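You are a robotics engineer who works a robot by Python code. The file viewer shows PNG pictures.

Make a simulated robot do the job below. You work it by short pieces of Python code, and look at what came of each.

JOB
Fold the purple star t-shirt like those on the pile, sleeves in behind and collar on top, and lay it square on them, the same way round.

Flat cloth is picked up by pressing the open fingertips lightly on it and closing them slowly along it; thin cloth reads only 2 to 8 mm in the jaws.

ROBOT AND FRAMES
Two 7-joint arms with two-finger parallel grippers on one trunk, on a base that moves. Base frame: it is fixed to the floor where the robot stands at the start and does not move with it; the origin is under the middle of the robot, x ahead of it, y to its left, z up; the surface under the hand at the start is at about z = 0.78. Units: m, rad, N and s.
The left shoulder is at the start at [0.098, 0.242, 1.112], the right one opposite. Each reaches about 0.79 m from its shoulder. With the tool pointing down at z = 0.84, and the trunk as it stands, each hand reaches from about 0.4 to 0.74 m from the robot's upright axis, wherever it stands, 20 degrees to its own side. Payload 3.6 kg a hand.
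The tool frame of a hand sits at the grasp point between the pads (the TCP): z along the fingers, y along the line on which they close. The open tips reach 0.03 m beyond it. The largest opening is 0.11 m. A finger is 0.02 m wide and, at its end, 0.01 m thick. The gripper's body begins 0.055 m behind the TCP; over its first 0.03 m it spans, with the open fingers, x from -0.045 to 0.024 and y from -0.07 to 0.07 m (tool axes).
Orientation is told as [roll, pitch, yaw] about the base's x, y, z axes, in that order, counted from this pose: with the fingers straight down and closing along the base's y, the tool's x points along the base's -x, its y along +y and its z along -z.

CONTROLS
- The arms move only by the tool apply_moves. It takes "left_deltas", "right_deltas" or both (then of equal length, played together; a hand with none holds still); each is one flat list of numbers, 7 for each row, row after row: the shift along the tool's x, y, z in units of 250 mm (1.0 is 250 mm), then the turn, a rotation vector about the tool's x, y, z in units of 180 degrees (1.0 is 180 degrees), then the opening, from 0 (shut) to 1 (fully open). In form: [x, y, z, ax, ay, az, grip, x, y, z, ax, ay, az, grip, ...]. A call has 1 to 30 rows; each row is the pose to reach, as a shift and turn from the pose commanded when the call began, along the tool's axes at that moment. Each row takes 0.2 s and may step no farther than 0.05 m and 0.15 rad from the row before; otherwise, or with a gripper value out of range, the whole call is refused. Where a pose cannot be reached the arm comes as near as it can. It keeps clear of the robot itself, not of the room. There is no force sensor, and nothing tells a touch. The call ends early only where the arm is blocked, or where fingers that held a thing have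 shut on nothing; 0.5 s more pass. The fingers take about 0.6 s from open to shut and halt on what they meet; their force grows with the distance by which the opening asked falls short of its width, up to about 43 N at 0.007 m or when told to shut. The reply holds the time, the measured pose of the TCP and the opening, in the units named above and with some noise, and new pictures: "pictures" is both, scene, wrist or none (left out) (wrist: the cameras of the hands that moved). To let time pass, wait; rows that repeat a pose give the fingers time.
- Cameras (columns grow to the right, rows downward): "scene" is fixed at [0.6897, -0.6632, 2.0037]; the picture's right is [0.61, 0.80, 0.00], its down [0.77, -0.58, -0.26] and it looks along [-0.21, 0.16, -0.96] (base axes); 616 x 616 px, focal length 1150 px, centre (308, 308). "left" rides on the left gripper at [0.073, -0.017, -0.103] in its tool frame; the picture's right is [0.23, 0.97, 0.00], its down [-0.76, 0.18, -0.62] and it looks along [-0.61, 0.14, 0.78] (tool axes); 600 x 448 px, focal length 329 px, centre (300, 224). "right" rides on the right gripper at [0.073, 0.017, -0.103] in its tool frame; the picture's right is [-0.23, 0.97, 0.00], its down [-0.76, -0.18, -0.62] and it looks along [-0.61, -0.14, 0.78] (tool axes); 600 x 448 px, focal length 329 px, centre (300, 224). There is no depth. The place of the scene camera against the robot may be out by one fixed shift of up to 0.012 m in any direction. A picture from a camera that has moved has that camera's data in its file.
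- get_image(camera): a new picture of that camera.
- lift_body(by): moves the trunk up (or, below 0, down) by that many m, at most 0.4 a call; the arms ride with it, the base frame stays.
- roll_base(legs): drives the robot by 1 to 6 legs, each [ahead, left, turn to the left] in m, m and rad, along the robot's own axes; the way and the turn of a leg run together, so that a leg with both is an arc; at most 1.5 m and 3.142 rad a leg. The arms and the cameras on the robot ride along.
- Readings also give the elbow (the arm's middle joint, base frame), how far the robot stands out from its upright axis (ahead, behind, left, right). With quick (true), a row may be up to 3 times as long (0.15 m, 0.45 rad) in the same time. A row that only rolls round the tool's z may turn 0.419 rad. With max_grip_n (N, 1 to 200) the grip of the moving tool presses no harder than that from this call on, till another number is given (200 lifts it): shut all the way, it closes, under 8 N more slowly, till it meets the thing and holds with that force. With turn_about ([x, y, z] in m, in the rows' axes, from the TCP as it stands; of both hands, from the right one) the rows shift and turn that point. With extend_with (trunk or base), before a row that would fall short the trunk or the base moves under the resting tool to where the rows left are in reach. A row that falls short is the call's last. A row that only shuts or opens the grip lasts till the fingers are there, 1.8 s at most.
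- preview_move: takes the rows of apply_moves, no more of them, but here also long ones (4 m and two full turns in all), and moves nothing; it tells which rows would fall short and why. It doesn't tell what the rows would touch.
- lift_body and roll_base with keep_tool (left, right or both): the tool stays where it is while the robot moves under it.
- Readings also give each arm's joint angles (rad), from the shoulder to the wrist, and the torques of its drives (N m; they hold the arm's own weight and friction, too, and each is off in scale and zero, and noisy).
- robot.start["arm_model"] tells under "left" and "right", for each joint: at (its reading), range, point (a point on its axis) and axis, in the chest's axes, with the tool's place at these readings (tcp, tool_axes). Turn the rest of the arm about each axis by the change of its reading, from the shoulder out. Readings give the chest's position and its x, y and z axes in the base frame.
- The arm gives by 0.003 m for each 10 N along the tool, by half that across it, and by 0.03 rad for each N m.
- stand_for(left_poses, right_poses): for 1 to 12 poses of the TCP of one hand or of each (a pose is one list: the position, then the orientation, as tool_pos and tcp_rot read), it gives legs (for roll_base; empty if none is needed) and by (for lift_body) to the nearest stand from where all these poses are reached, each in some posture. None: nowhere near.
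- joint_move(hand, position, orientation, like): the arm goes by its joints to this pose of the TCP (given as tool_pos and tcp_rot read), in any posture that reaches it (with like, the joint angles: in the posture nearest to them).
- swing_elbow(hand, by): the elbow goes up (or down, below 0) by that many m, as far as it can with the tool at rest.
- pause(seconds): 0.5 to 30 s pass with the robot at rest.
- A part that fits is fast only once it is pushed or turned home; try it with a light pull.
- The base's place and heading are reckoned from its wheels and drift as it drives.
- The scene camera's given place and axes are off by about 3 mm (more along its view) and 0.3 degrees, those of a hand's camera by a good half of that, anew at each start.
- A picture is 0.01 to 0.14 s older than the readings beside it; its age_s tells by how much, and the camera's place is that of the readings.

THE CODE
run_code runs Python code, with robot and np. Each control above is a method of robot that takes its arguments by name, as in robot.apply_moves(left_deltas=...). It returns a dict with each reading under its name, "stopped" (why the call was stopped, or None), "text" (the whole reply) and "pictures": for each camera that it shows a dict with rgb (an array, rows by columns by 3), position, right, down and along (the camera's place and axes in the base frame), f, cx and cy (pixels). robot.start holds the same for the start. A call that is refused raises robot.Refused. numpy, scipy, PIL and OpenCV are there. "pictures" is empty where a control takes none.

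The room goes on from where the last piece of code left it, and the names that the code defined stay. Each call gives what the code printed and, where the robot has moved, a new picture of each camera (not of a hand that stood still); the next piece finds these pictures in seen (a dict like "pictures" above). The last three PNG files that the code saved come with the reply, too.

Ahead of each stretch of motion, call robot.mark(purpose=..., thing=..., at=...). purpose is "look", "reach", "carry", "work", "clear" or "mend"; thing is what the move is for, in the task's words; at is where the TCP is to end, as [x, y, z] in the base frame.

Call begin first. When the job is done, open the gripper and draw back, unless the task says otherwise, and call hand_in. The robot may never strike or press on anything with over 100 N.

Request:
begin()

```text
The code runs in /workdir/runs/start0.
time: 0.0
left_tool_pos: [0.3474, -0.0351, 1.0677]
left_tcp_rot: [0.005, -0.007, 0.002]
left_opening: 0.1101
left_joint angles: [2.391, 0.126, -1.634, 1.888, 2.658, -1.702, 2.218]
left_joint torques: [11.4, 2.97, 5.62, -3.93, 0.0, 0.04, -0.02]
left_elbow: [0.357, 0.252, 1.288]
right_tool_pos: [0.3135, -0.4781, 1.1244]
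right_tcp_rot: [-0.007, 0.001, -0.002]
right_opening: 0.1101
right_joint angles: [0.675, 2.398, -0.384, 1.984, 2.864, -1.773, 0.572]
right_joint torques: [2.9, 10.26, 4.39, -3.95, -0.08, -0.12, 0.02]
right_elbow: [0.024, -0.4609, 1.324]
trunk travel left (down, up): [-0.23, 0.533]
robot x, y, heading: [0.0022, 0.0032, 0.001]
stands out: [0.43, 0.27, 0.31, 0.55]
chest position: [0.0789, -0.0002, 1.1166]
chest axes: [[0.9759, 0.0, -0.218], [0.0, 1.0, 0.0002], [0.218, -0.0002, 0.9759]]
at 0 s; pictures: scene, right, left
```

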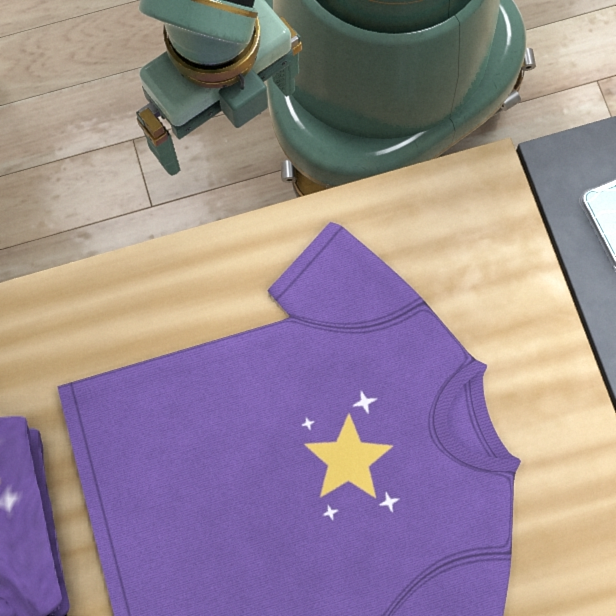

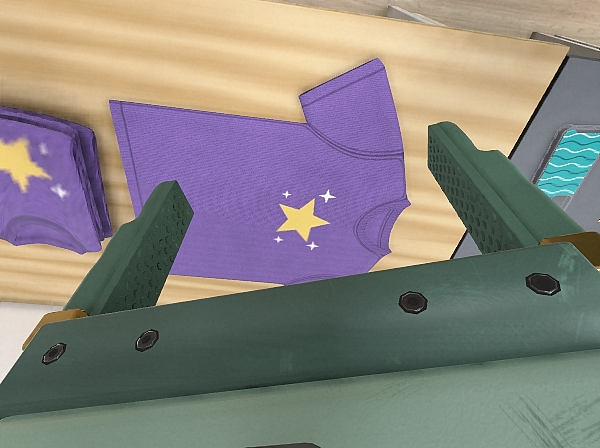

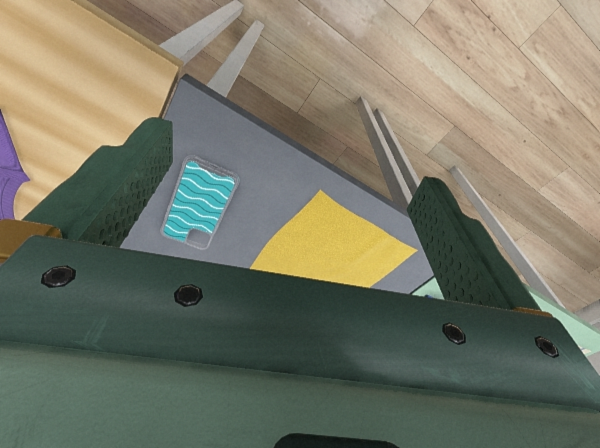

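```python
import numpy as np, cv2, json
from PIL import Image
S=robot.start
print(S.keys())
for k,v in S['pictures'].items():
    print(k,{a:b for a,b in v.items() if a!='rgb'})
print(json.dumps(S['arm_model'],default=lambda o:o.tolist()))
def ray(c,u,v):
    d=np.array(c['along'])+np.array(c['right'])*(u-c['cx'])/c['f']+np.array(c['down'])*(v-c['cy'])/c['f']
    return d
def px2w(c,u,v,z=0.78):
    d=ray(c,u,v);p=np.array(c['position']);return p+d*(z-p[2])/d[2]
def w2px(c,P):
    q=np.array(P)-np.array(c['position'])
    a=q@np.array(c['along'])
    return np.stack([c['cx']+c['f']*(q@np.array(c['right']))/a, c['cy']+c['f']*(q@np.array(c['down']))/a],-1)
def ortho(c,x0=-0.3,x1=1.1,y0=-1.4,y1=0.3,z=0.78,res=0.0015,grid=True):
    xs=np.arange(x1,x0,-res);ys=np.arange(y1,y0,-res)
    X,Y=np.meshgrid(xs,ys,indexing='ij')
    P=np.stack([X,Y,np.full_like(X,z)],-1)
    uv=w2px(c,P).astype(np.float32)
    a=(P-np.array(c['position']))@np.array(c['along'])
    uv[a<=0]=-10
    im=cv2.remap(np.ascontiguousarray(c['rgb']),uv[...,0],uv[...,1],cv2.INTER_CUBIC)
    if grid:
        for x in np.arange(np.ceil(x0*10)/10,x1,0.1):
            r=int((x1-x)/res);cv2.line(im,(0,r),(im.shape[1],r),(255,255,255),1);cv2.putText(im,'%.1f'%x,(2,r-2),0,0.4,(255,0,0),1)
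        for y in np.arange(np.ceil(y0*10)/10,y1,0.1):
            r=int((y1-y)/res);cv2.line(im,(r,0),(r,im.shape[0]),(255,255,255),1);cv2.putText(im,'%.1f'%y,(r+2,12),0,0.4,(255,0,0),1)
    return im
for k in ['scene','right']:
    Image.fromarray(ortho(S['pictures'][k])).save(f'o_{k}.png')
Image.fromarray(S['pictures']['right']['rgb']).resize((1500,1120),Image.LANCZOS).save('r.png')
```

```text
dict_keys(['stopped', 'text', 'time', 'left_tool_pos', 'left_tcp_rot', 'left_opening', 'left_joint angles', 'left_joint torques', 'left_elbow', 'right_tool_pos', 'right_tcp_rot', 'right_opening', 'right_joint angles', 'right_joint torques', 'right_elbow', 'trunk travel left (down, up)', 'robot x, y, heading', 'stands out', 'chest position', 'chest axes', 'pictures', 'arm_model'])
scene {'position': array([ 0.6897, -0.6632,  2.0037]), 'right': array([0.6065, 0.7951, 0.    ]), 'down': array([ 0.7667, -0.5848, -0.2649]), 'along': array([-0.2106,  0.1607, -0.9643]), 'f': 1149.5, 'cx': 308.0, 'cy': 308.0, 'age_s': 0.093}
right {'position': array([ 0.2405, -0.4603,  1.2273]), 'right': array([ 0.2301,  0.9732, -0.0071]), 'down': array([ 0.7622, -0.1757,  0.6232]), 'along': array([ 0.6052, -0.1488, -0.7821]), 'f': 328.7, 'cx': 300.0, 'cy': 224.0, 'age_s': 0.114}
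left {'position': array([ 0.2746, -0.053 ,  1.1713]), 'right': array([-0.2286,  0.9735,  0.0031]), 'down': array([0.7572, 0.1758, 0.6292]), 'along': array([ 0.6119,  0.1462, -0.7773]), 'f': 328.7, 'cx': 300.0, 'cy': 224.0, 'age_s': 0.113}
{"left": {"at": [2.39058, 0.12549, -1.63398, 1.88862, 2.65849, -1.70205, 2.21866], "range": [[-1.15192, 2.96706], [-0.40143, 2.56563], [-2.56563, 2.56563], [0.03491, 2.51327], [-2.86234, 2.86234], [-2.86234, 2.86234], [-3.00197, 3.00197]], "point": [[0.0194, 0.1739, 0.0001], [0.0195, 0.2419, 0.0001], [0.0828, 0.2537, 0.068], [0.2344, 0.2522, 0.2279], [0.2464, 0.1563, 0.2318], [0.2294, -0.0355, 0.1964], [0.2418, -0.0353, 0.1428]], "axis": [[0.0, -1.0, 0.0002], [-0.7313, 0.0002, 0.6821], [-0.6767, -0.1253, -0.7255], [0.7244, 0.0625, -0.6865], [0.0867, 0.9797, 0.1806], [-0.7873, 0.5187, 0.3334], [-0.2257, -0.0045, 0.9742]], "slides": [false, false, false, false, false, false, false], "tcp": [0.2723, -0.0347, 0.0113], "tool_axes": [[-0.9742, -0.0023, -0.2257], [-0.0033, 1.0, 0.0038], [0.2257, 0.0045, -0.9742]]}, "right": {"at": [0.67579, 2.39826, -0.38397, 1.98496, 2.86321, -1.77291, 0.57264], "range": [[-1.15192, 2.96706], [-0.40143, 2.56563], [-2.56563, 2.56563], [0.03491, 2.51327], [-2.86234, 2.86234], [-2.86234, 2.86234], [-3.00197, 3.00197]], "point": [[0.0194, -0.1734, 0.0002], [0.0194, -0.2415, 0.0002], [-0.0237, -0.3048, 0.054], [-0.0986, -0.4606, 0.1906], [-0.0091, -0.4801, 0.2214], [0.1853, -0.4762, 0.2447], [0.1973, -0.4766, 0.191]], "axis": [[0.0, -1.0, 0.0002], [-0.78, -0.0001, -0.6258], [-0.4607, -0.6766, 0.5743], [-0.1004, 0.6827, 0.7238], [0.9927, 0.0198, 0.119], [0.5642, -0.7323, -0.3814], [0.2175, -0.0071, -0.976]], "slides": [false, false, false, false, false, false, false], "tcp": [0.2267, -0.4776, 0.0592], "tool_axes":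 [[-0.9761, 0.0019, -0.2175], [0.0034, 1.0, -0.0066], [0.2175, -0.0071, -0.976]]}}
at 0 s; pictures: o_scene.png, o_right.png, r.png
```

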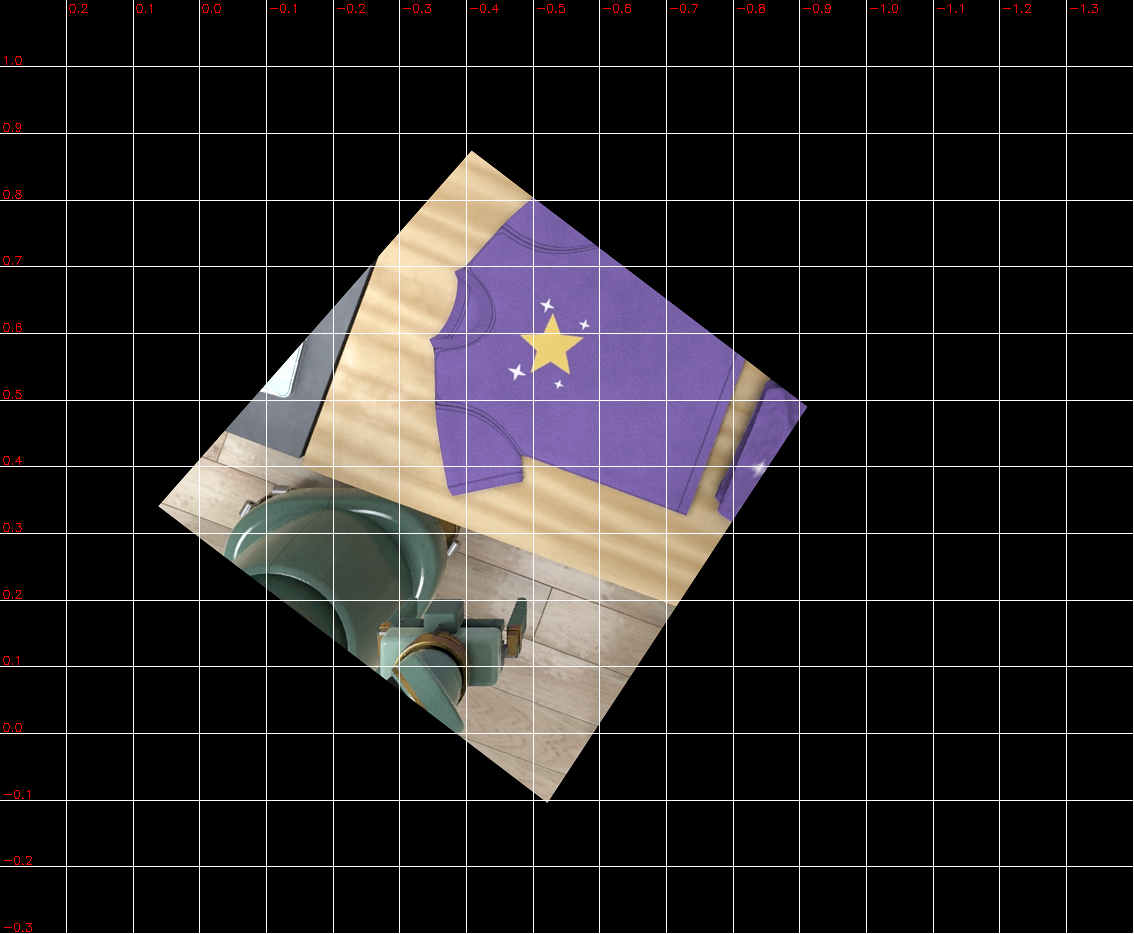

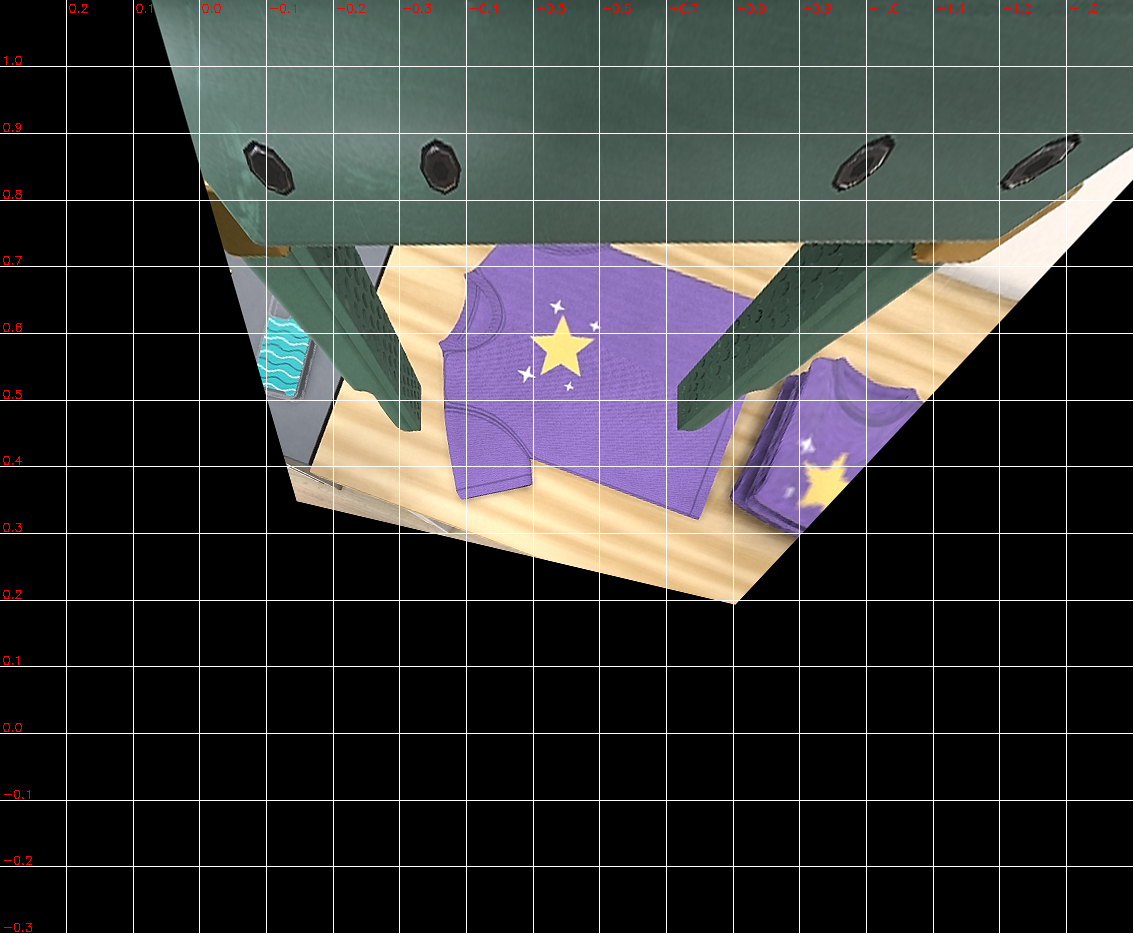

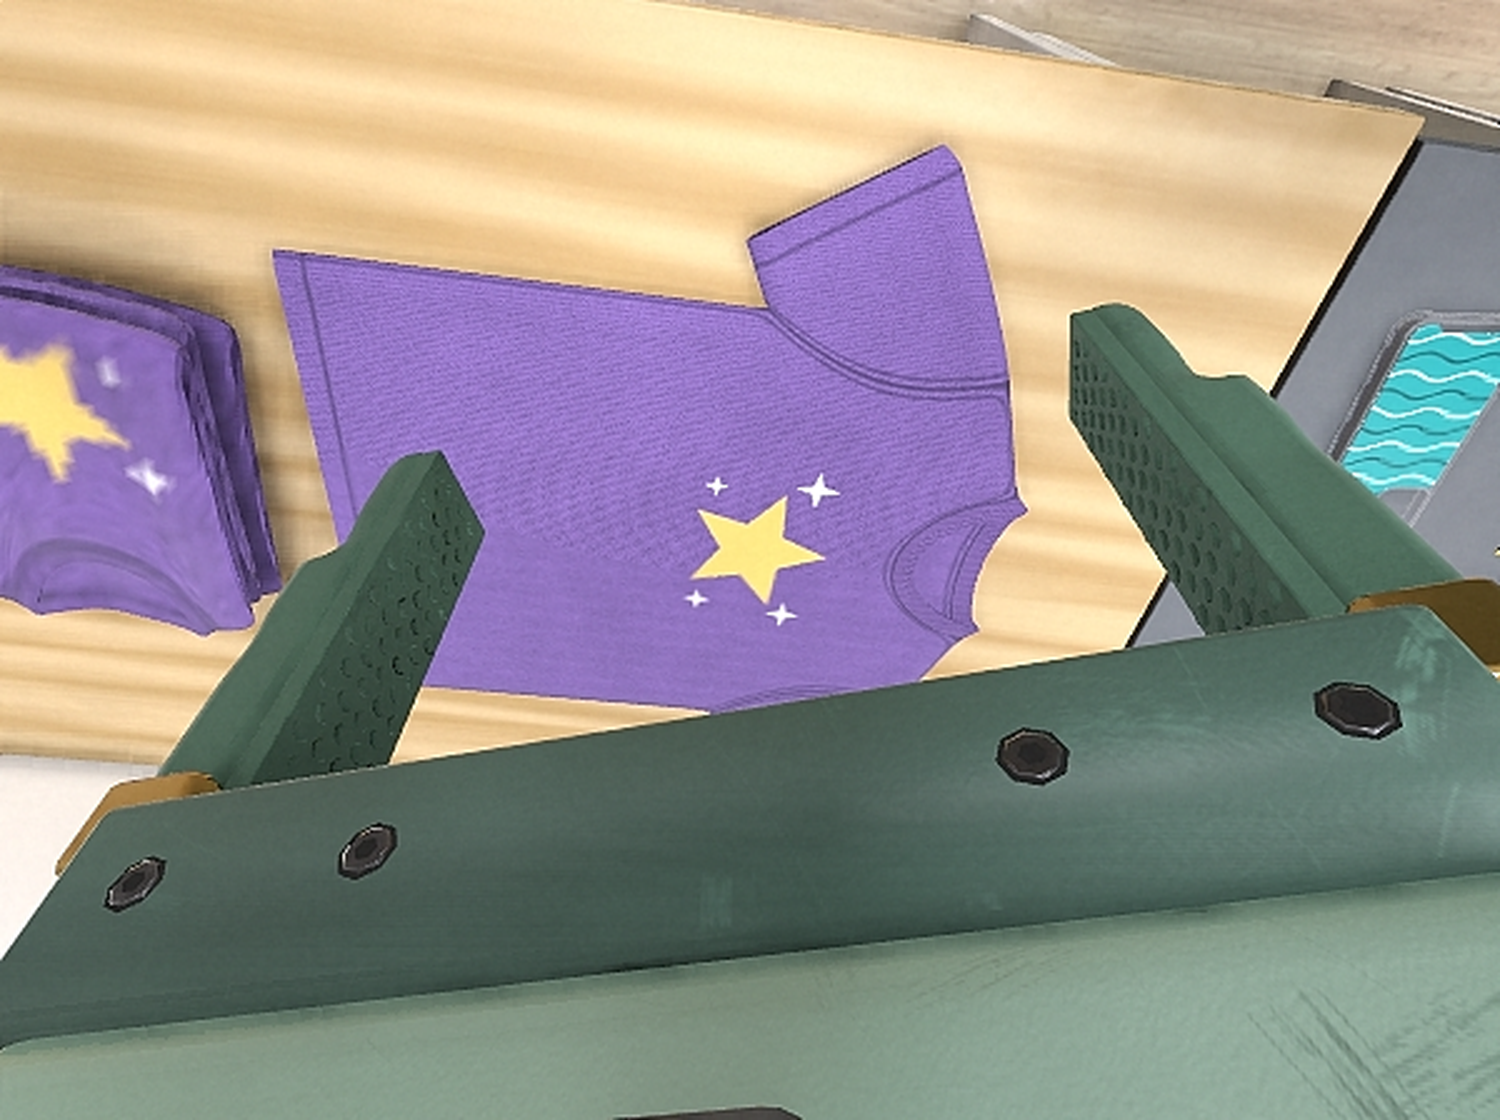

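```python
def avg(cam,n=6):
    ims=[robot.get_image(camera=cam) for _ in range(n)]
    c=dict(ims[0]['pictures'][cam]); c['rgb']=np.mean([i['pictures'][cam]['rgb'].astype(float) for i in ims],0).round().astype(np.uint8)
    return c
sc0=avg('scene'); r0=avg('right'); l0=avg('left')
def crop(c,box,s):
    im=Image.fromarray(c['rgb']).crop(box); return im.resize((im.width*s,im.height*s),Image.BICUBIC)
crop(sc0,(240,200,560,520),4).save('a.png')
crop(r0,(0,80,180,280),6).save('b.png')
crop(sc0,(0,360,160,616),5).save('c.png')
print(robot.get_image(camera='scene')['text'])
```

```text
taken
at 0 s; pictures: a.png, b.png, c.png
```

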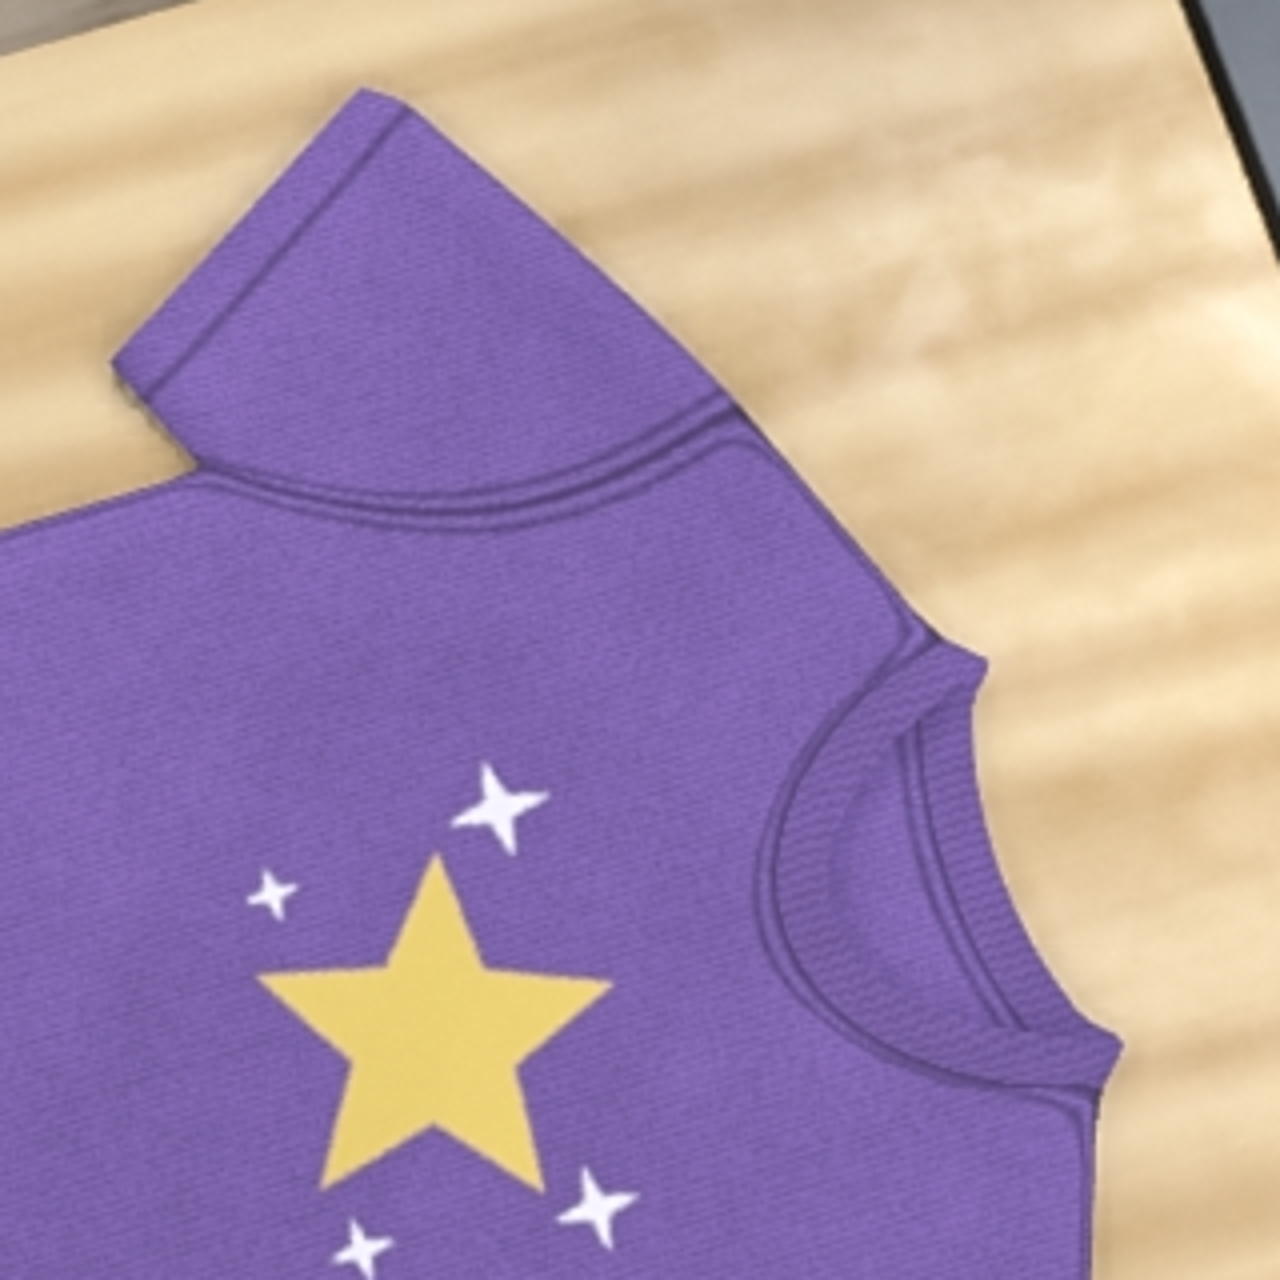

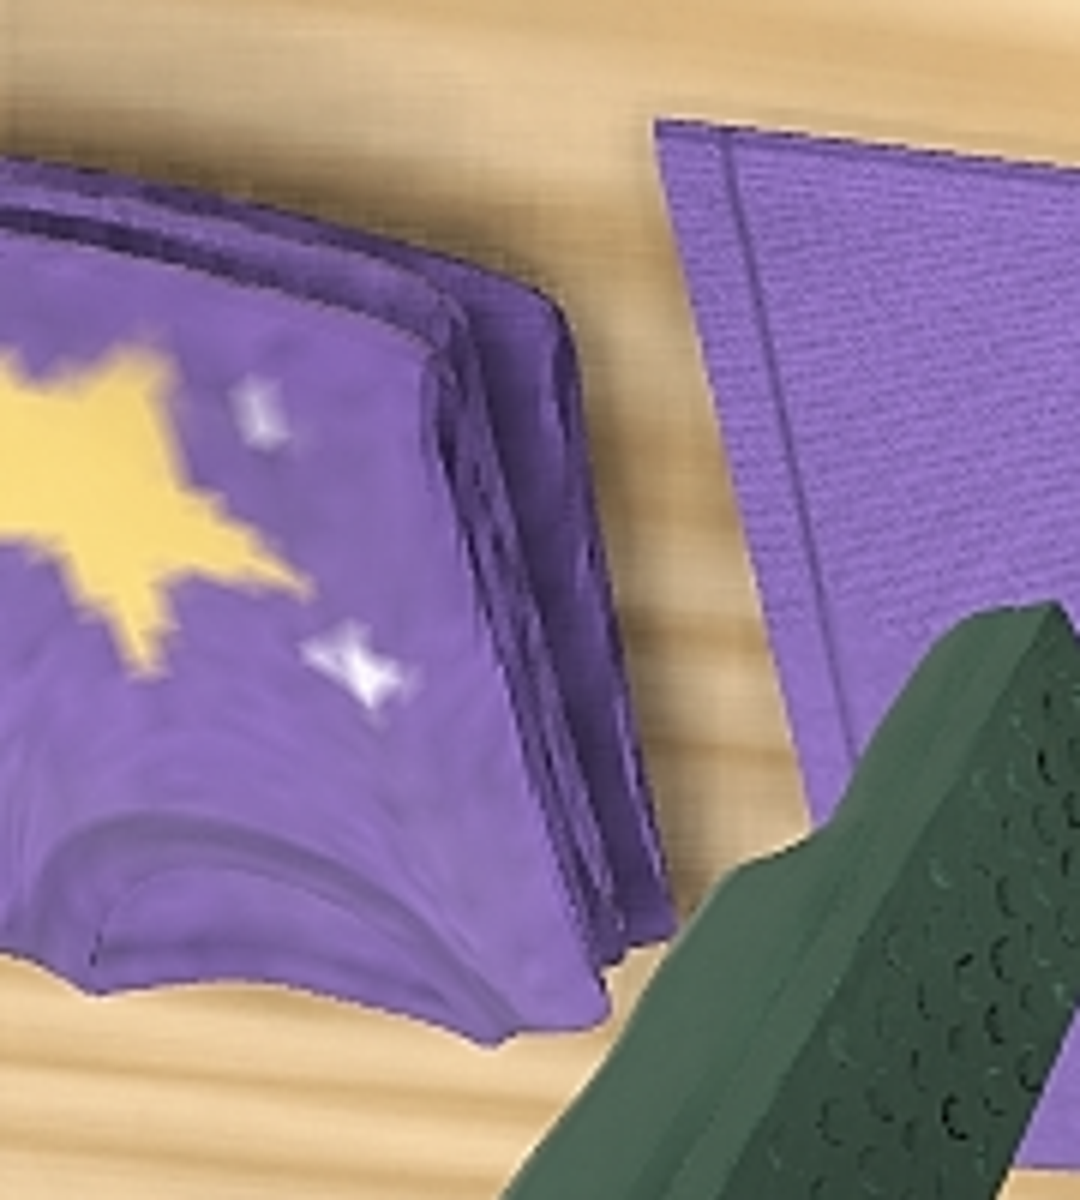

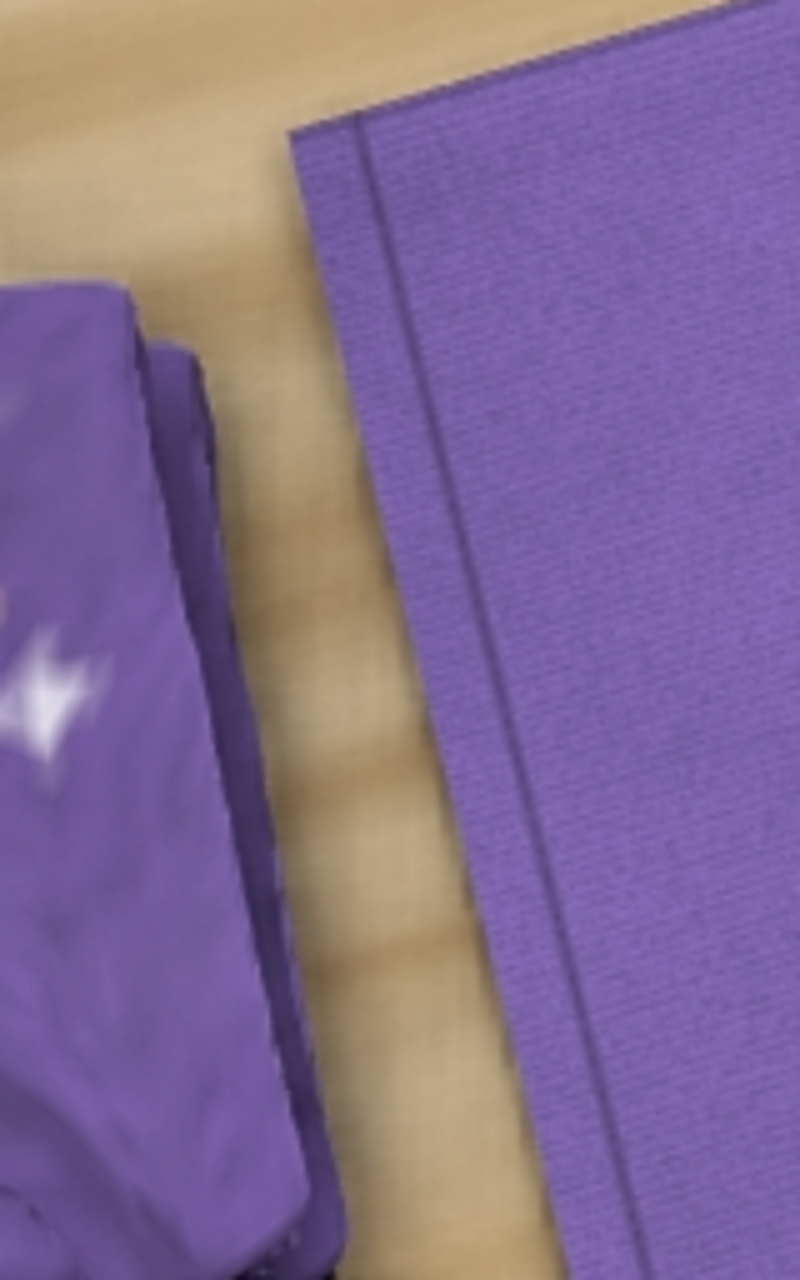

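```python
from scipy import ndimage as ndi
def blobs(c,kind):
    im=c['rgb'].astype(int);R,G,B=im[...,0],im[...,1],im[...,2]
    if kind=='white': m=(R>190)&(G>180)&(B>215)
    else: m=(R>200)&(G>180)&(B<165)&(G-B>70)
    lab,n=ndi.label(m);out=[]
    for i in range(1,n+1):
        yy,xx=np.nonzero(lab==i)
        if 6<len(xx)<5000: out.append((round(xx.mean(),1),round(yy.mean(),1),len(xx)))
    return out
print(blobs(sc0,'white'),blobs(sc0,'y'));print(blobs(r0,'white')[:20],blobs(r0,'y'))
def tri(obs):
    A=np.zeros((3,3));b=np.zeros(3)
    for c,u,v in obs:
        d=ray(c,u,v);d/=np.linalg.norm(d);M=np.eye(3)-np.outer(d,d);A+=M;b+=M@np.array(c['position'])
    P=np.linalg.solve(A,b)
    return P,[np.round(w2px(c,P)-[u,v],1) for c,u,v in obs]
pairs={'big':((364.5,401.8),(327,196)),'s1':((307.5,423.5),(286.3,194.2)),'s2':((330.3,512),(278,239)),'s3':((389,501.5),(312,245.3)),
'hem':((57.7,386),(108.7,99.5)),'slv':((330.2,221.7),(377.5,57.5)),'slv2':((267.5,290),(298.7,95.7)),'pit':((289.5,316),(307,123.5)),'col1':((486.6,365),(410.5,204)),'col2':((520.5,461),(391.3,251.7)),'tab':((511.5,140),(569.5,47)),
'pile_sp':((9,500.5),(59.5,190.5)),'pile_c':((26,418),(72,138)),'pile_c2':((62,600),(101,249))}
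for k,(a,b) in pairs.items():
    P,e=tri([(sc0,*a),(r0,*b)]);print(k,P.round(4),e,px2w(sc0,*a).round(3),px2w(r0,*b).round(3))
crop(l0,(0,40,260,260),5).save('a.png')
```

```text
[(np.float64(506.7), np.float64(24.0), 98), (np.float64(601.5), np.float64(40.6), 112), (np.float64(580.7), np.float64(45.4), 21), (np.float64(528.7), np.float64(55.1), 23), (np.float64(291.0), np.float64(108.6), 84), (np.float64(585.2), np.float64(105.9), 32), (np.float64(403.0), np.float64(143.3), 39), (np.float64(287.3), np.float64(169.8), 24), (np.float64(604.2), np.float64(211.5), 1376), (np.float64(555.4), np.float64(282.7), 110), (np.float64(364.2), np.float64(401.8), 153), (np.float64(307.5), np.float64(423.0), 51), (np.float64(388.8), np.float64(501.7), 104), (np.float64(9.2), np.float64(501.0), 56), (np.float64(330.2), np.float64(512.2), 65)] [(np.float64(348.1), np.float64(459.1), 2498)]
[(np.float64(585.1), np.float64(134.7), 22), (np.float64(588.5), np.float64(149.0), 8), (np.float64(554.6), np.float64(164.9), 16), (np.float64(582.5), np.float64(166.0), 8), (np.float64(580.0), np.float64(177.0), 7), (np.float64(543.0), np.float64(179.0), 9), (np.float64(60.3), np.float64(191.6), 51), (np.float64(326.9), np.float64(195.8), 61), (np.float64(286.0), np.float64(193.7), 22), (np.float64(278.1), np.float64(239.0), 20), (np.float64(312.2), np.float64(245.4), 31), (np.float64(14.0), np.float64(336.2), 1635)] [(np.float64(16.4), np.float64(161.4), 865), (np.float64(300.8), np.float64(219.2), 720)]
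big [ 0.5413 -0.482   0.7816] [array([-6.3,  2.7]), array([4.6, 0.5])] [ 0.543 -0.474  0.78 ] [ 0.54  -0.489  0.78 ]
s1 [ 0.5221 -0.5451  0.7837] [array([-6.7,  1.9]), array([4.6, 0.7])] [ 0.524 -0.538  0.78 ] [ 0.521 -0.553  0.78 ]
s2 [ 0.611  -0.5834  0.7845] [array([-7.3,  2. ]), array([4.4, 0.7])] [ 0.614 -0.576  0.78 ] [ 0.611 -0.592  0.78 ]
s3 [ 0.6405 -0.5276  0.783 ] [array([-6.9,  2.7]), array([4.3, 0.5])] [ 0.643 -0.52   0.78 ] [ 0.64  -0.535  0.78 ]
hem [ 0.3245 -0.7325  0.7921] [array([-7.3, -2.1]), array([6.7, 3.2])] [ 0.328 -0.728  0.78 ] [ 0.321 -0.746  0.78 ]
slv [ 0.3548 -0.3834  0.7728] [array([-5.1,  3. ]), array([ 5.5, -0.3])] [ 0.357 -0.378  0.78 ] [ 0.352 -0.391  0.78 ]
slv2 [ 0.3766 -0.4898  0.7825] [array([-6.6,  1.7]), array([5.6, 1. ])] [ 0.379 -0.482  0.78 ] [ 0.374 -0.497  0.78 ]
pit [ 0.4156 -0.4879  0.7822] [array([-5.9,  1.9]), array([4.9, 0.7])] [ 0.417 -0.481  0.78 ] [ 0.414 -0.494  0.78 ]
col1 [ 0.5912 -0.3496  0.776 ] [array([-5. ,  3.7]), array([ 4.3, -0. ])] [ 0.592 -0.344  0.78 ] [ 0.587 -0.357  0.78 ]
col2 [ 0.6935 -0.388   0.7774] [array([-5.2,  3.4]), array([3.7, 0.2])] [ 0.694 -0.382  0.78 ] [ 0.689 -0.395  0.78 ]
tab [ 0.4008 -0.1446  0.7556] [array([-1.2,  2.4]), array([ 3.1, -1.3])] [ 0.405 -0.152  0.78 ] [ 0.393 -0.164  0.78 ]
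pile_sp [ 0.4079 -0.8334  0.8482] [array([-8.1, -2.3]), array([7.1, 2.3])] [ 0.399 -0.838  0.78 ] [ 0.432 -0.909  0.78 ]
pile_c [ 0.3471 -0.774   0.8407] [array([-7.2, -2.3]), array([7. , 2.9])] [ 0.336 -0.775  0.78 ] [ 0.358 -0.83   0.78 ]
pile_c2 [ 0.5199 -0.8468  0.8442] [array([-8.6, -1.3]), array([5.9, 1.3])] [ 0.517 -0.851  0.78 ] [ 0.561 -0.92   0.78 ]
at 0 s; pictures: a.png
```

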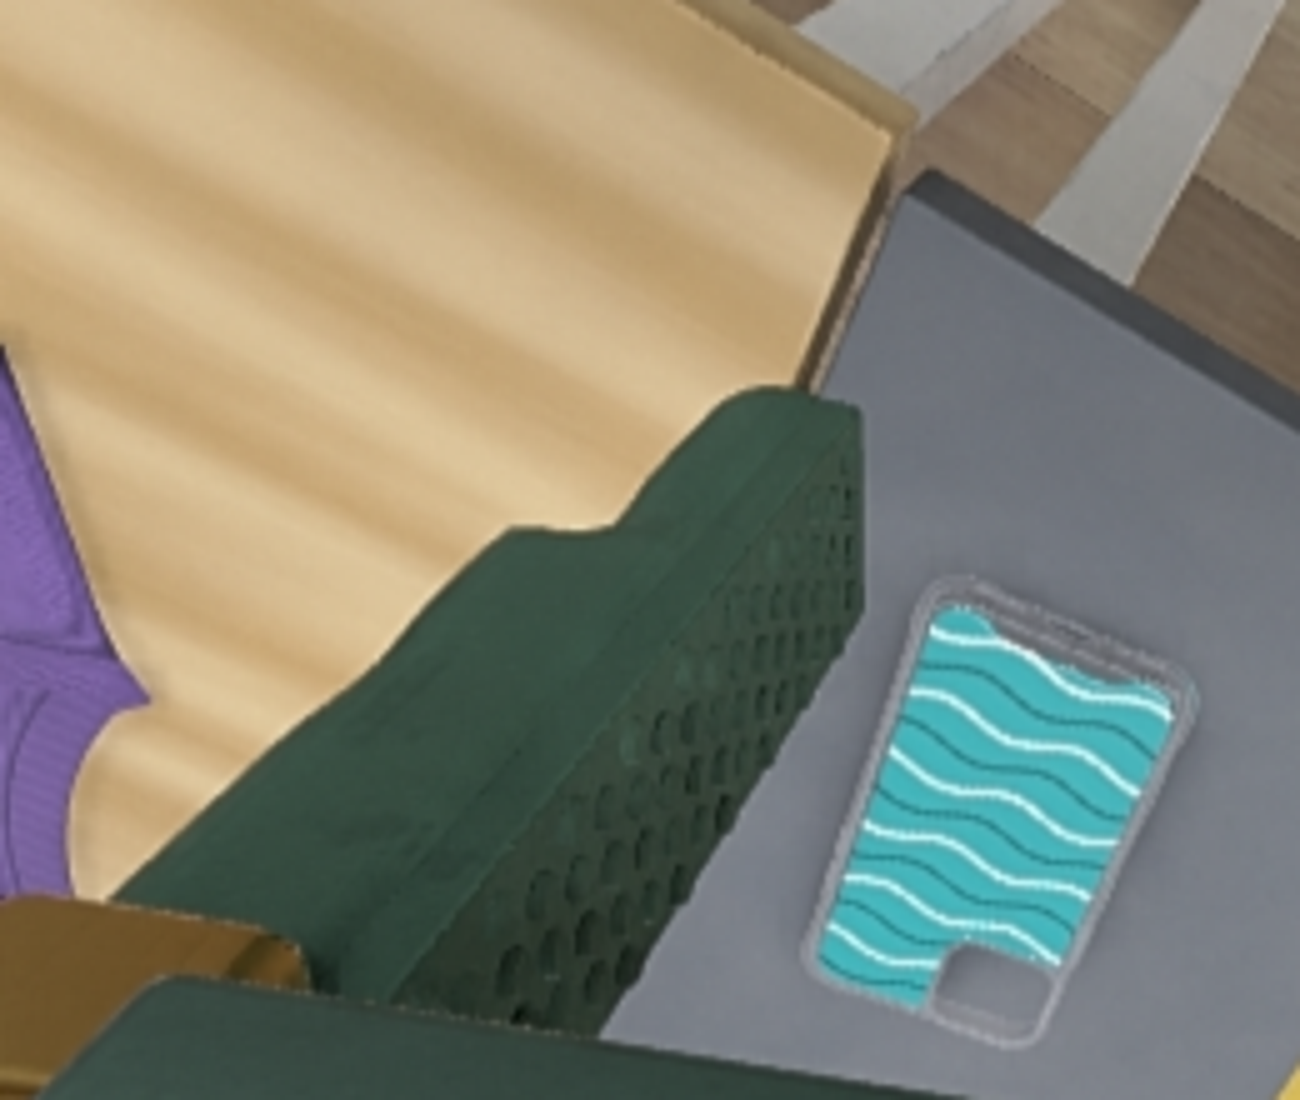

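```python
for k,a,b in [('col1',(150/5-.5,40+702/5-.5),(410.5,204)),('tab',(893/5-.5,40+138/5-.5),(569.5,47))]:
    P,e=tri([(l0,*a),(r0,*b)]);print(k,P.round(4),e,px2w(l0,*a).round(4),px2w(r0,*b).round(4))
# table edge direction from the scene
a=px2w(sc0,511.5,140);b=px2w(sc0,0,281.5);d=a-b;print('edge',np.degrees(np.arctan2(d[1],d[0])))
a=px2w(sc0,289.5,316);b=px2w(sc0,57.7,386);d=a-b;print('side seam',np.degrees(np.arctan2(d[1],d[0])))
a=px2w(sc0,520.5,461);b=px2w(sc0,486.6,365);d=a-b;print('collar',np.degrees(np.arctan2(d[1],d[0])))
a=px2w(sc0,113,616);b=px2w(sc0,57.7,386);d=a-b;print('hem',np.degrees(np.arctan2(d[1],d[0])))
TH=np.radians(-21.0)
U=np.array([np.cos(TH),np.sin(TH),0]);V=np.array([-np.sin(TH),np.cos(TH),0]);Z=np.array([0,0,1.])
def T2W(u,v,z): return u*U+v*V+z*Z
def W2T(P): P=np.array(P);return np.array([P@U,P@V,P@Z])
def orthoT(c,u0=0.35,u1=1.15,v0=-1.0,v1=0.1,z=0.78,res=0.0008,grid=0.05,shift=(0,0,0)):
    us=np.arange(u1,u0,-res);vs=np.arange(v1,v0,-res)
    A,B=np.meshgrid(us,vs,indexing='ij')
    P=A[...,None]*U+B[...,None]*V+z*Z-np.array(shift)
    uv=w2px(c,P).astype(np.float32)
    a=(P-np.array(c['position']))@np.array(c['along']);uv[a<=0]=-10
    im=cv2.remap(np.ascontiguousarray(c['rgb']),uv[...,0],uv[...,1],cv2.INTER_CUBIC)
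    if grid:
        ov=im.copy()
        for x in np.arange(np.ceil(u0/grid)*grid,u1,grid):
            r=int(round((u1-x)/res));cv2.line(ov,(0,r),(im.shape[1],r),(255,255,255),1)
        for y in np.arange(np.ceil(v0/grid)*grid,v1,grid):
            r=int(round((v1-y)/res));cv2.line(ov,(r,0),(r,im.shape[0]),(255,255,255),1)
        im=cv2.addWeighted(im,0.65,ov,0.35,0)
        for x in np.arange(np.ceil(u0/grid)*grid,u1,grid):
            cv2.putText(im,'%.2f'%x,(2,int((u1-x)/res)-2),0,0.45,(255,0,0),1)
        for y in np.arange(np.ceil(v0/grid)*grid,v1,grid):
            cv2.putText(im,'%.2f'%y,(int((v1-y)/res)+2,12),0,0.45,(255,0,0),1)
    return im
Image.fromarray(orthoT(sc0,shift=(-0.002,-0.011,0))).save('a.png')
Image.fromarray(orthoT(r0)).save('b.png')
Image.fromarray(orthoT(r0,u0=0.5,u1=0.95,v0=-0.95,v1=-0.5,z=0.84,res=0.0005)).save('c.png')
```

```text
col1 [ 0.5869 -0.3577  0.7822] [array([ 0.2, -1.2]), array([0.2, 1. ])] [ 0.5908 -0.3602  0.78  ] [ 0.5865 -0.3575  0.78  ]
tab [ 0.3956 -0.162   0.7771] [array([ 0.2, -1.4]), array([-0.1,  1.2])] [ 0.3962 -0.1614  0.78  ] [ 0.3932 -0.1642  0.78  ]
edge 69.08665731127019
side seam 70.04322047441771
collar -20.426341977568175
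hem -20.959901012440067
at 0 s; pictures: a.png, b.png, c.png
```

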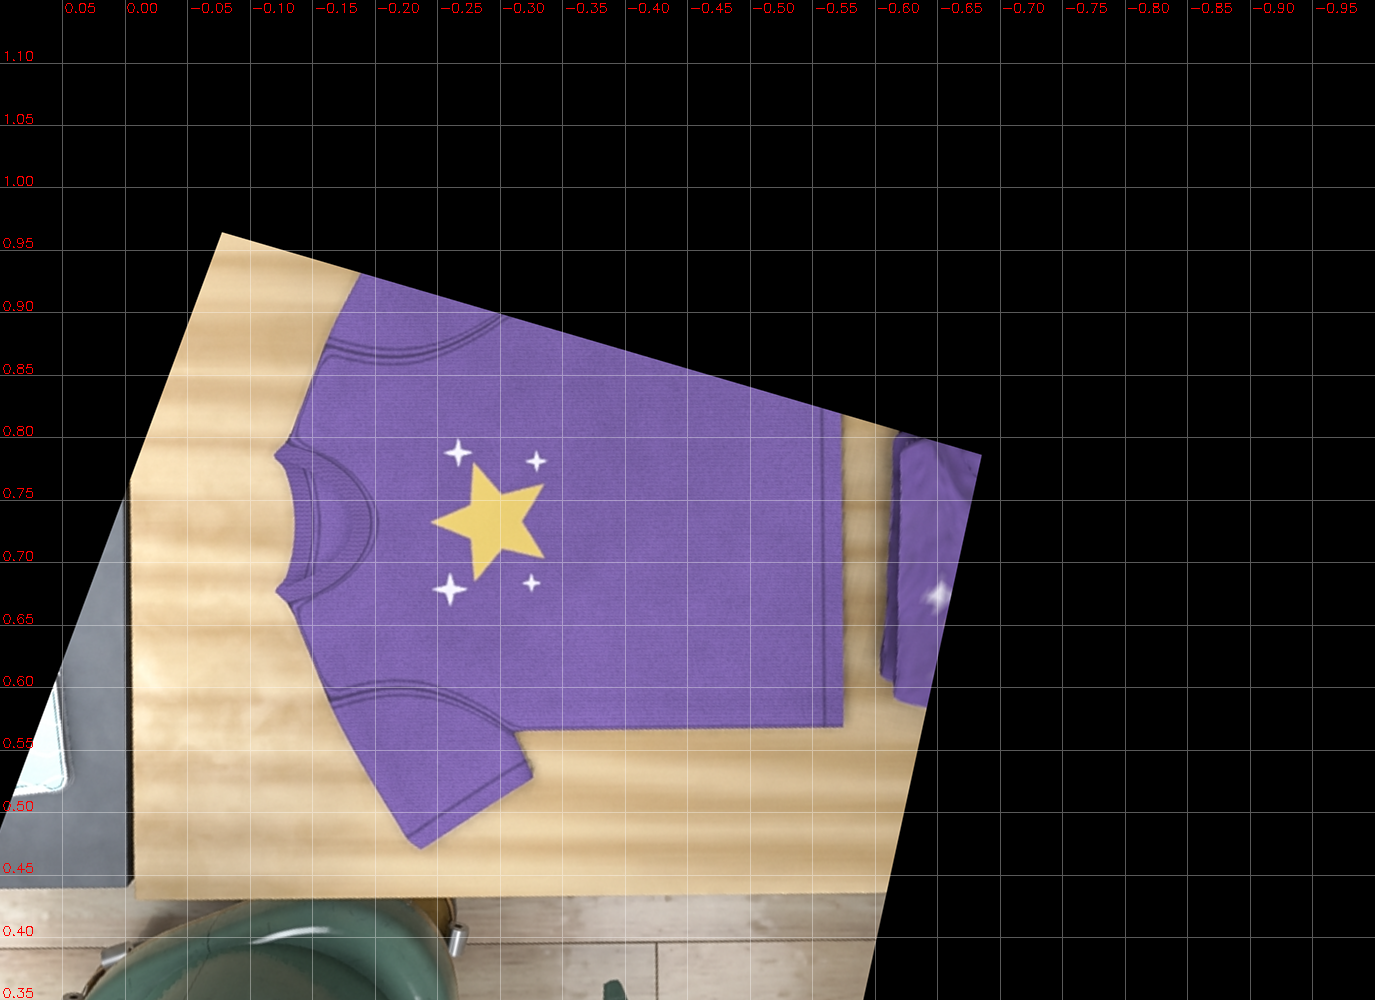

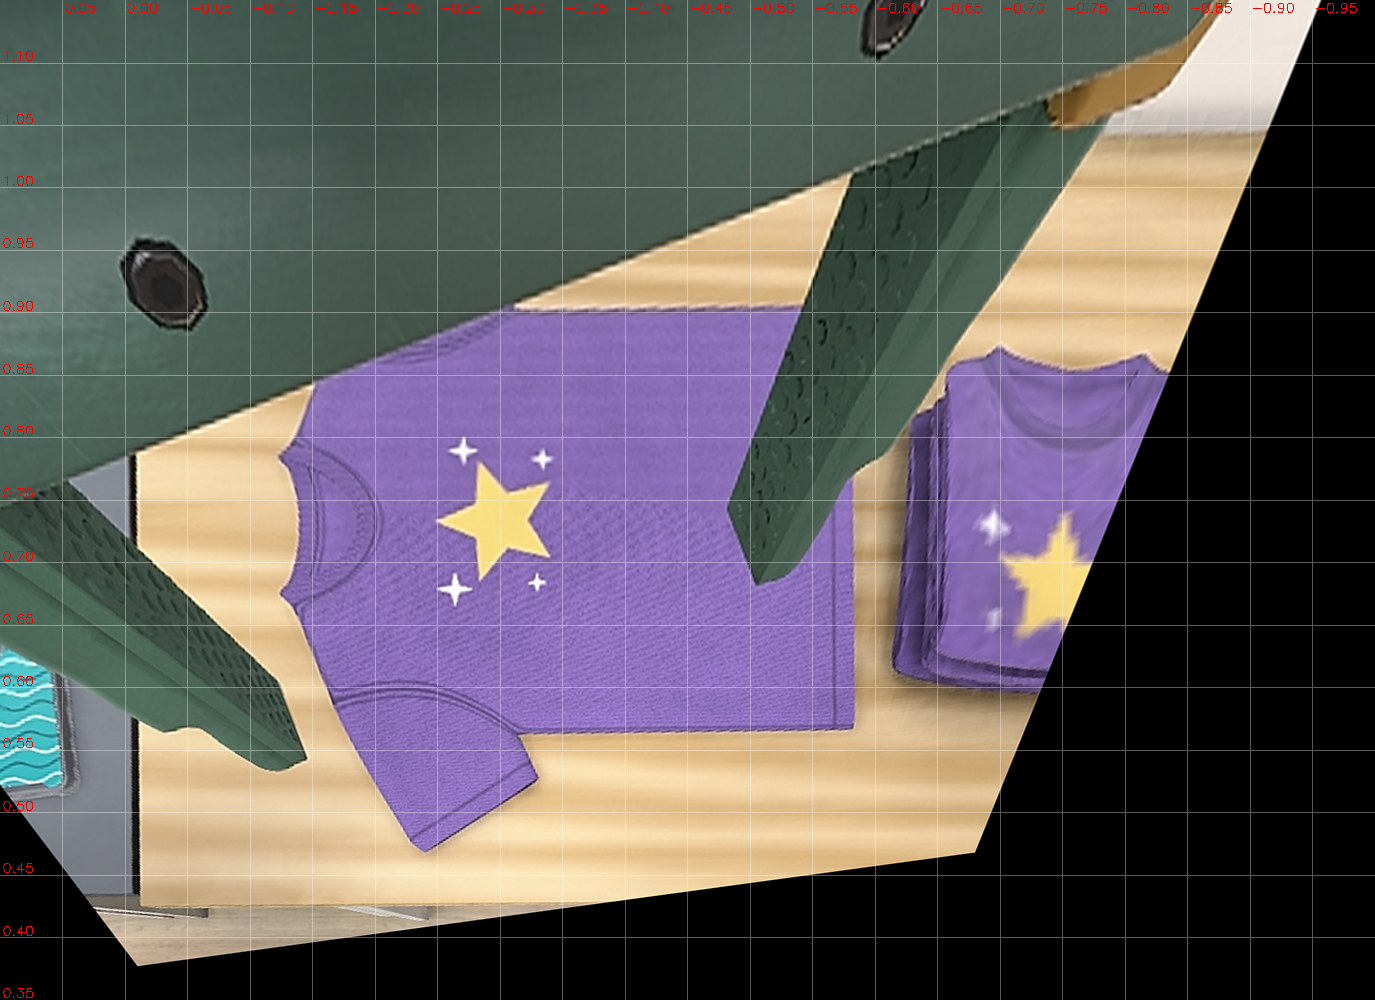

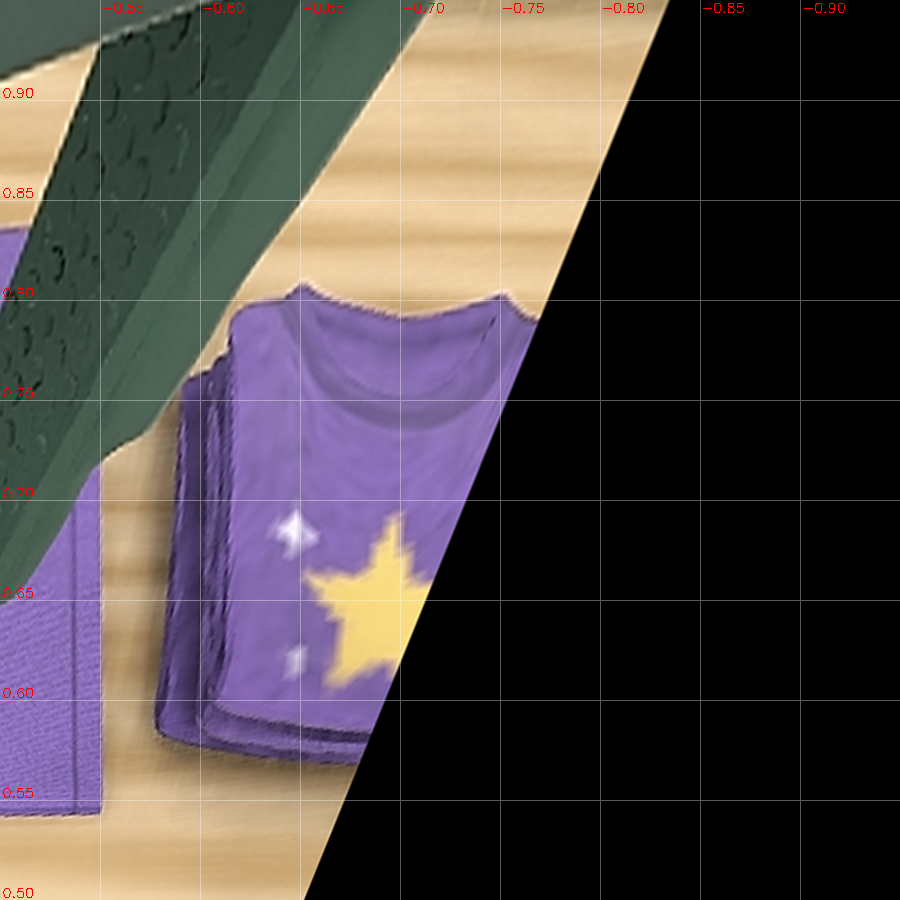

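```python
from scipy.spatial.transform import Rotation as Rot, Slerp
from scipy.optimize import least_squares
R0=np.diag([-1.,1,-1])
def rpy2R(r): return Rot.from_euler('xyz',r).as_matrix()@R0
def R2rpy(R): return Rot.from_matrix(R@R0.T).as_euler('xyz')
AM=S['arm_model']
def fk(h,q,full=False):
    m=AM[h];R=np.eye(3);t=np.zeros(3);pts=[]
    for i in range(7):
        a=np.array(m['axis'][i]);p=np.array(m['point'][i]);pts.append(R@p+t)
        Ri=Rot.from_rotvec(a/np.linalg.norm(a)*(q[i]-m['at'][i])).as_matrix()
        t=R@(p-Ri@p)+t;R=R@Ri
    P=R@np.array(m['tcp'])+t;Rt=R@np.array(m['tool_axes']).T
    return (P,Rt,pts) if full else (P,Rt)
Cp=np.array(S['chest position']);Cr=np.array(S['chest axes']).T
for h in ['left','right']:
    P,Rt=fk(h,S[h+'_joint angles']);print(Cp+Cr@P,S[h+'_tool_pos'],R2rpy(Cr@Rt))
# orientation in table axes: yaw about z (relative to u), then tilt: fingers lean toward direction lean (table azimuth)
def ori(yaw,tilt=0,lean=0,th=None):
    th=TH if th is None else th
    R=Rot.from_euler('z',th+np.radians(yaw)).as_matrix()@R0
    d=np.array([np.cos(th+np.radians(lean)),np.sin(th+np.radians(lean)),0])
    ax=np.cross([0,0,-1.],d)
    return Rot.from_rotvec(ax*np.radians(tilt)).as_matrix()@R
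def rows_from(P0,Rc,poses):
    out=[]
    for P,R,g in poses:
        out+=list(Rc.T@(np.array(P)-P0)/0.25)+list(Rot.from_matrix(Rc.T@R).as_rotvec()/np.pi)+[float(np.clip(g/0.11,0,1))]
    return [float(x) for x in out]
def prev_rel(stand,L,Rr):
    # poses given as (tip u,v,z, yaw,tilt,lean) for a robot at stand (u,v,heading deg rel. to u); previewed at the present base
    kw={}
    for h,W in (('left',L),('right',Rr)):
        if W is None: continue
        ps=[]
        for (u,v,z,yaw,tilt,lean) in W:
            a=np.radians(-stand[2]);R=ori(yaw,tilt,lean,th=a)
            P=Rot.from_euler('z',a).as_matrix()@np.array([u-stand[0],v-stand[1],z])-0.03*R[:,2]
            ps.append((P,R,0.04))
        kw[h+'_deltas']=rows_from(np.array(S[h+'_tool_pos']),rpy2R(S[h+'_tcp_rot']),ps)
    return robot.preview_move(**kw)
for su in (0.13,0.16):
    seq=[(0.80,0.86,0),(0.823,0.78,0),(0.83,0.95,20),(0.89,1.15,45),(0.72,0.98,45),(0.55,0.80,45)]
    r=prev_rel((su,-0.365,0),[(u,-0.166,z,-90,t,0) for u,z,t in seq],[(u,-0.564,z,90,t,0) for u,z,t in seq])
    print(su,r['text'])
for px in [(0,0),(0,280),(200,0)]: print(px2w(sc0,*px,z=0))
```

```text
[ 0.34748099 -0.03490582  1.06853807] [0.3474, -0.0351, 1.0677] [ 0.00394303 -0.00879711  0.00254419]
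[ 0.31317761 -0.47786652  1.1248146 ] [0.3135, -0.4781, 1.1244] [-0.00601498  0.00075672 -0.00191186]
0.13 left hand would fall short: row 2, 6 (row 2: the arm is stretched; short by 0.007 m and 0.0 rad; the last pose is in reach with the trunk moved by 0.05 m; with extend_with the robot looks for a place from which the rows are in reach)
right hand would fall short: row 1, 2, 3, 4, 6 (row 1: joint 1, 2 at its end (1 is at the shoulder); short by 0.077 m and 0.227 rad; the last pose is in reach with the trunk moved by 0.05 m; with extend_with the robot looks for a place from which the rows are in reach)
0.16 left hand would fall short: row 6 (row 6: joint 4 at its end (1 is at the shoulder); short by 0.137 m and 0.0 rad; the last pose is in reach with the trunk moved by 0.05 m; with extend_with the robot looks for a place from which the rows are in reach)
right hand would fall short: row 1, 2, 3, 4, 6 (row 1: joint 1, 2 at its end (1 is at the shoulder); short by 0.051 m and 0.157 rad; the last pose is in reach with the trunk moved by 0.05 m; with extend_with the robot looks for a place from which the rows are in reach)
[-0.60794866 -0.42914168  0.        ]
[-0.12986176 -0.74289291  0.        ]
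[-0.37126052 -0.11885192  0.        ]
at 0 s; pictures: scene
```

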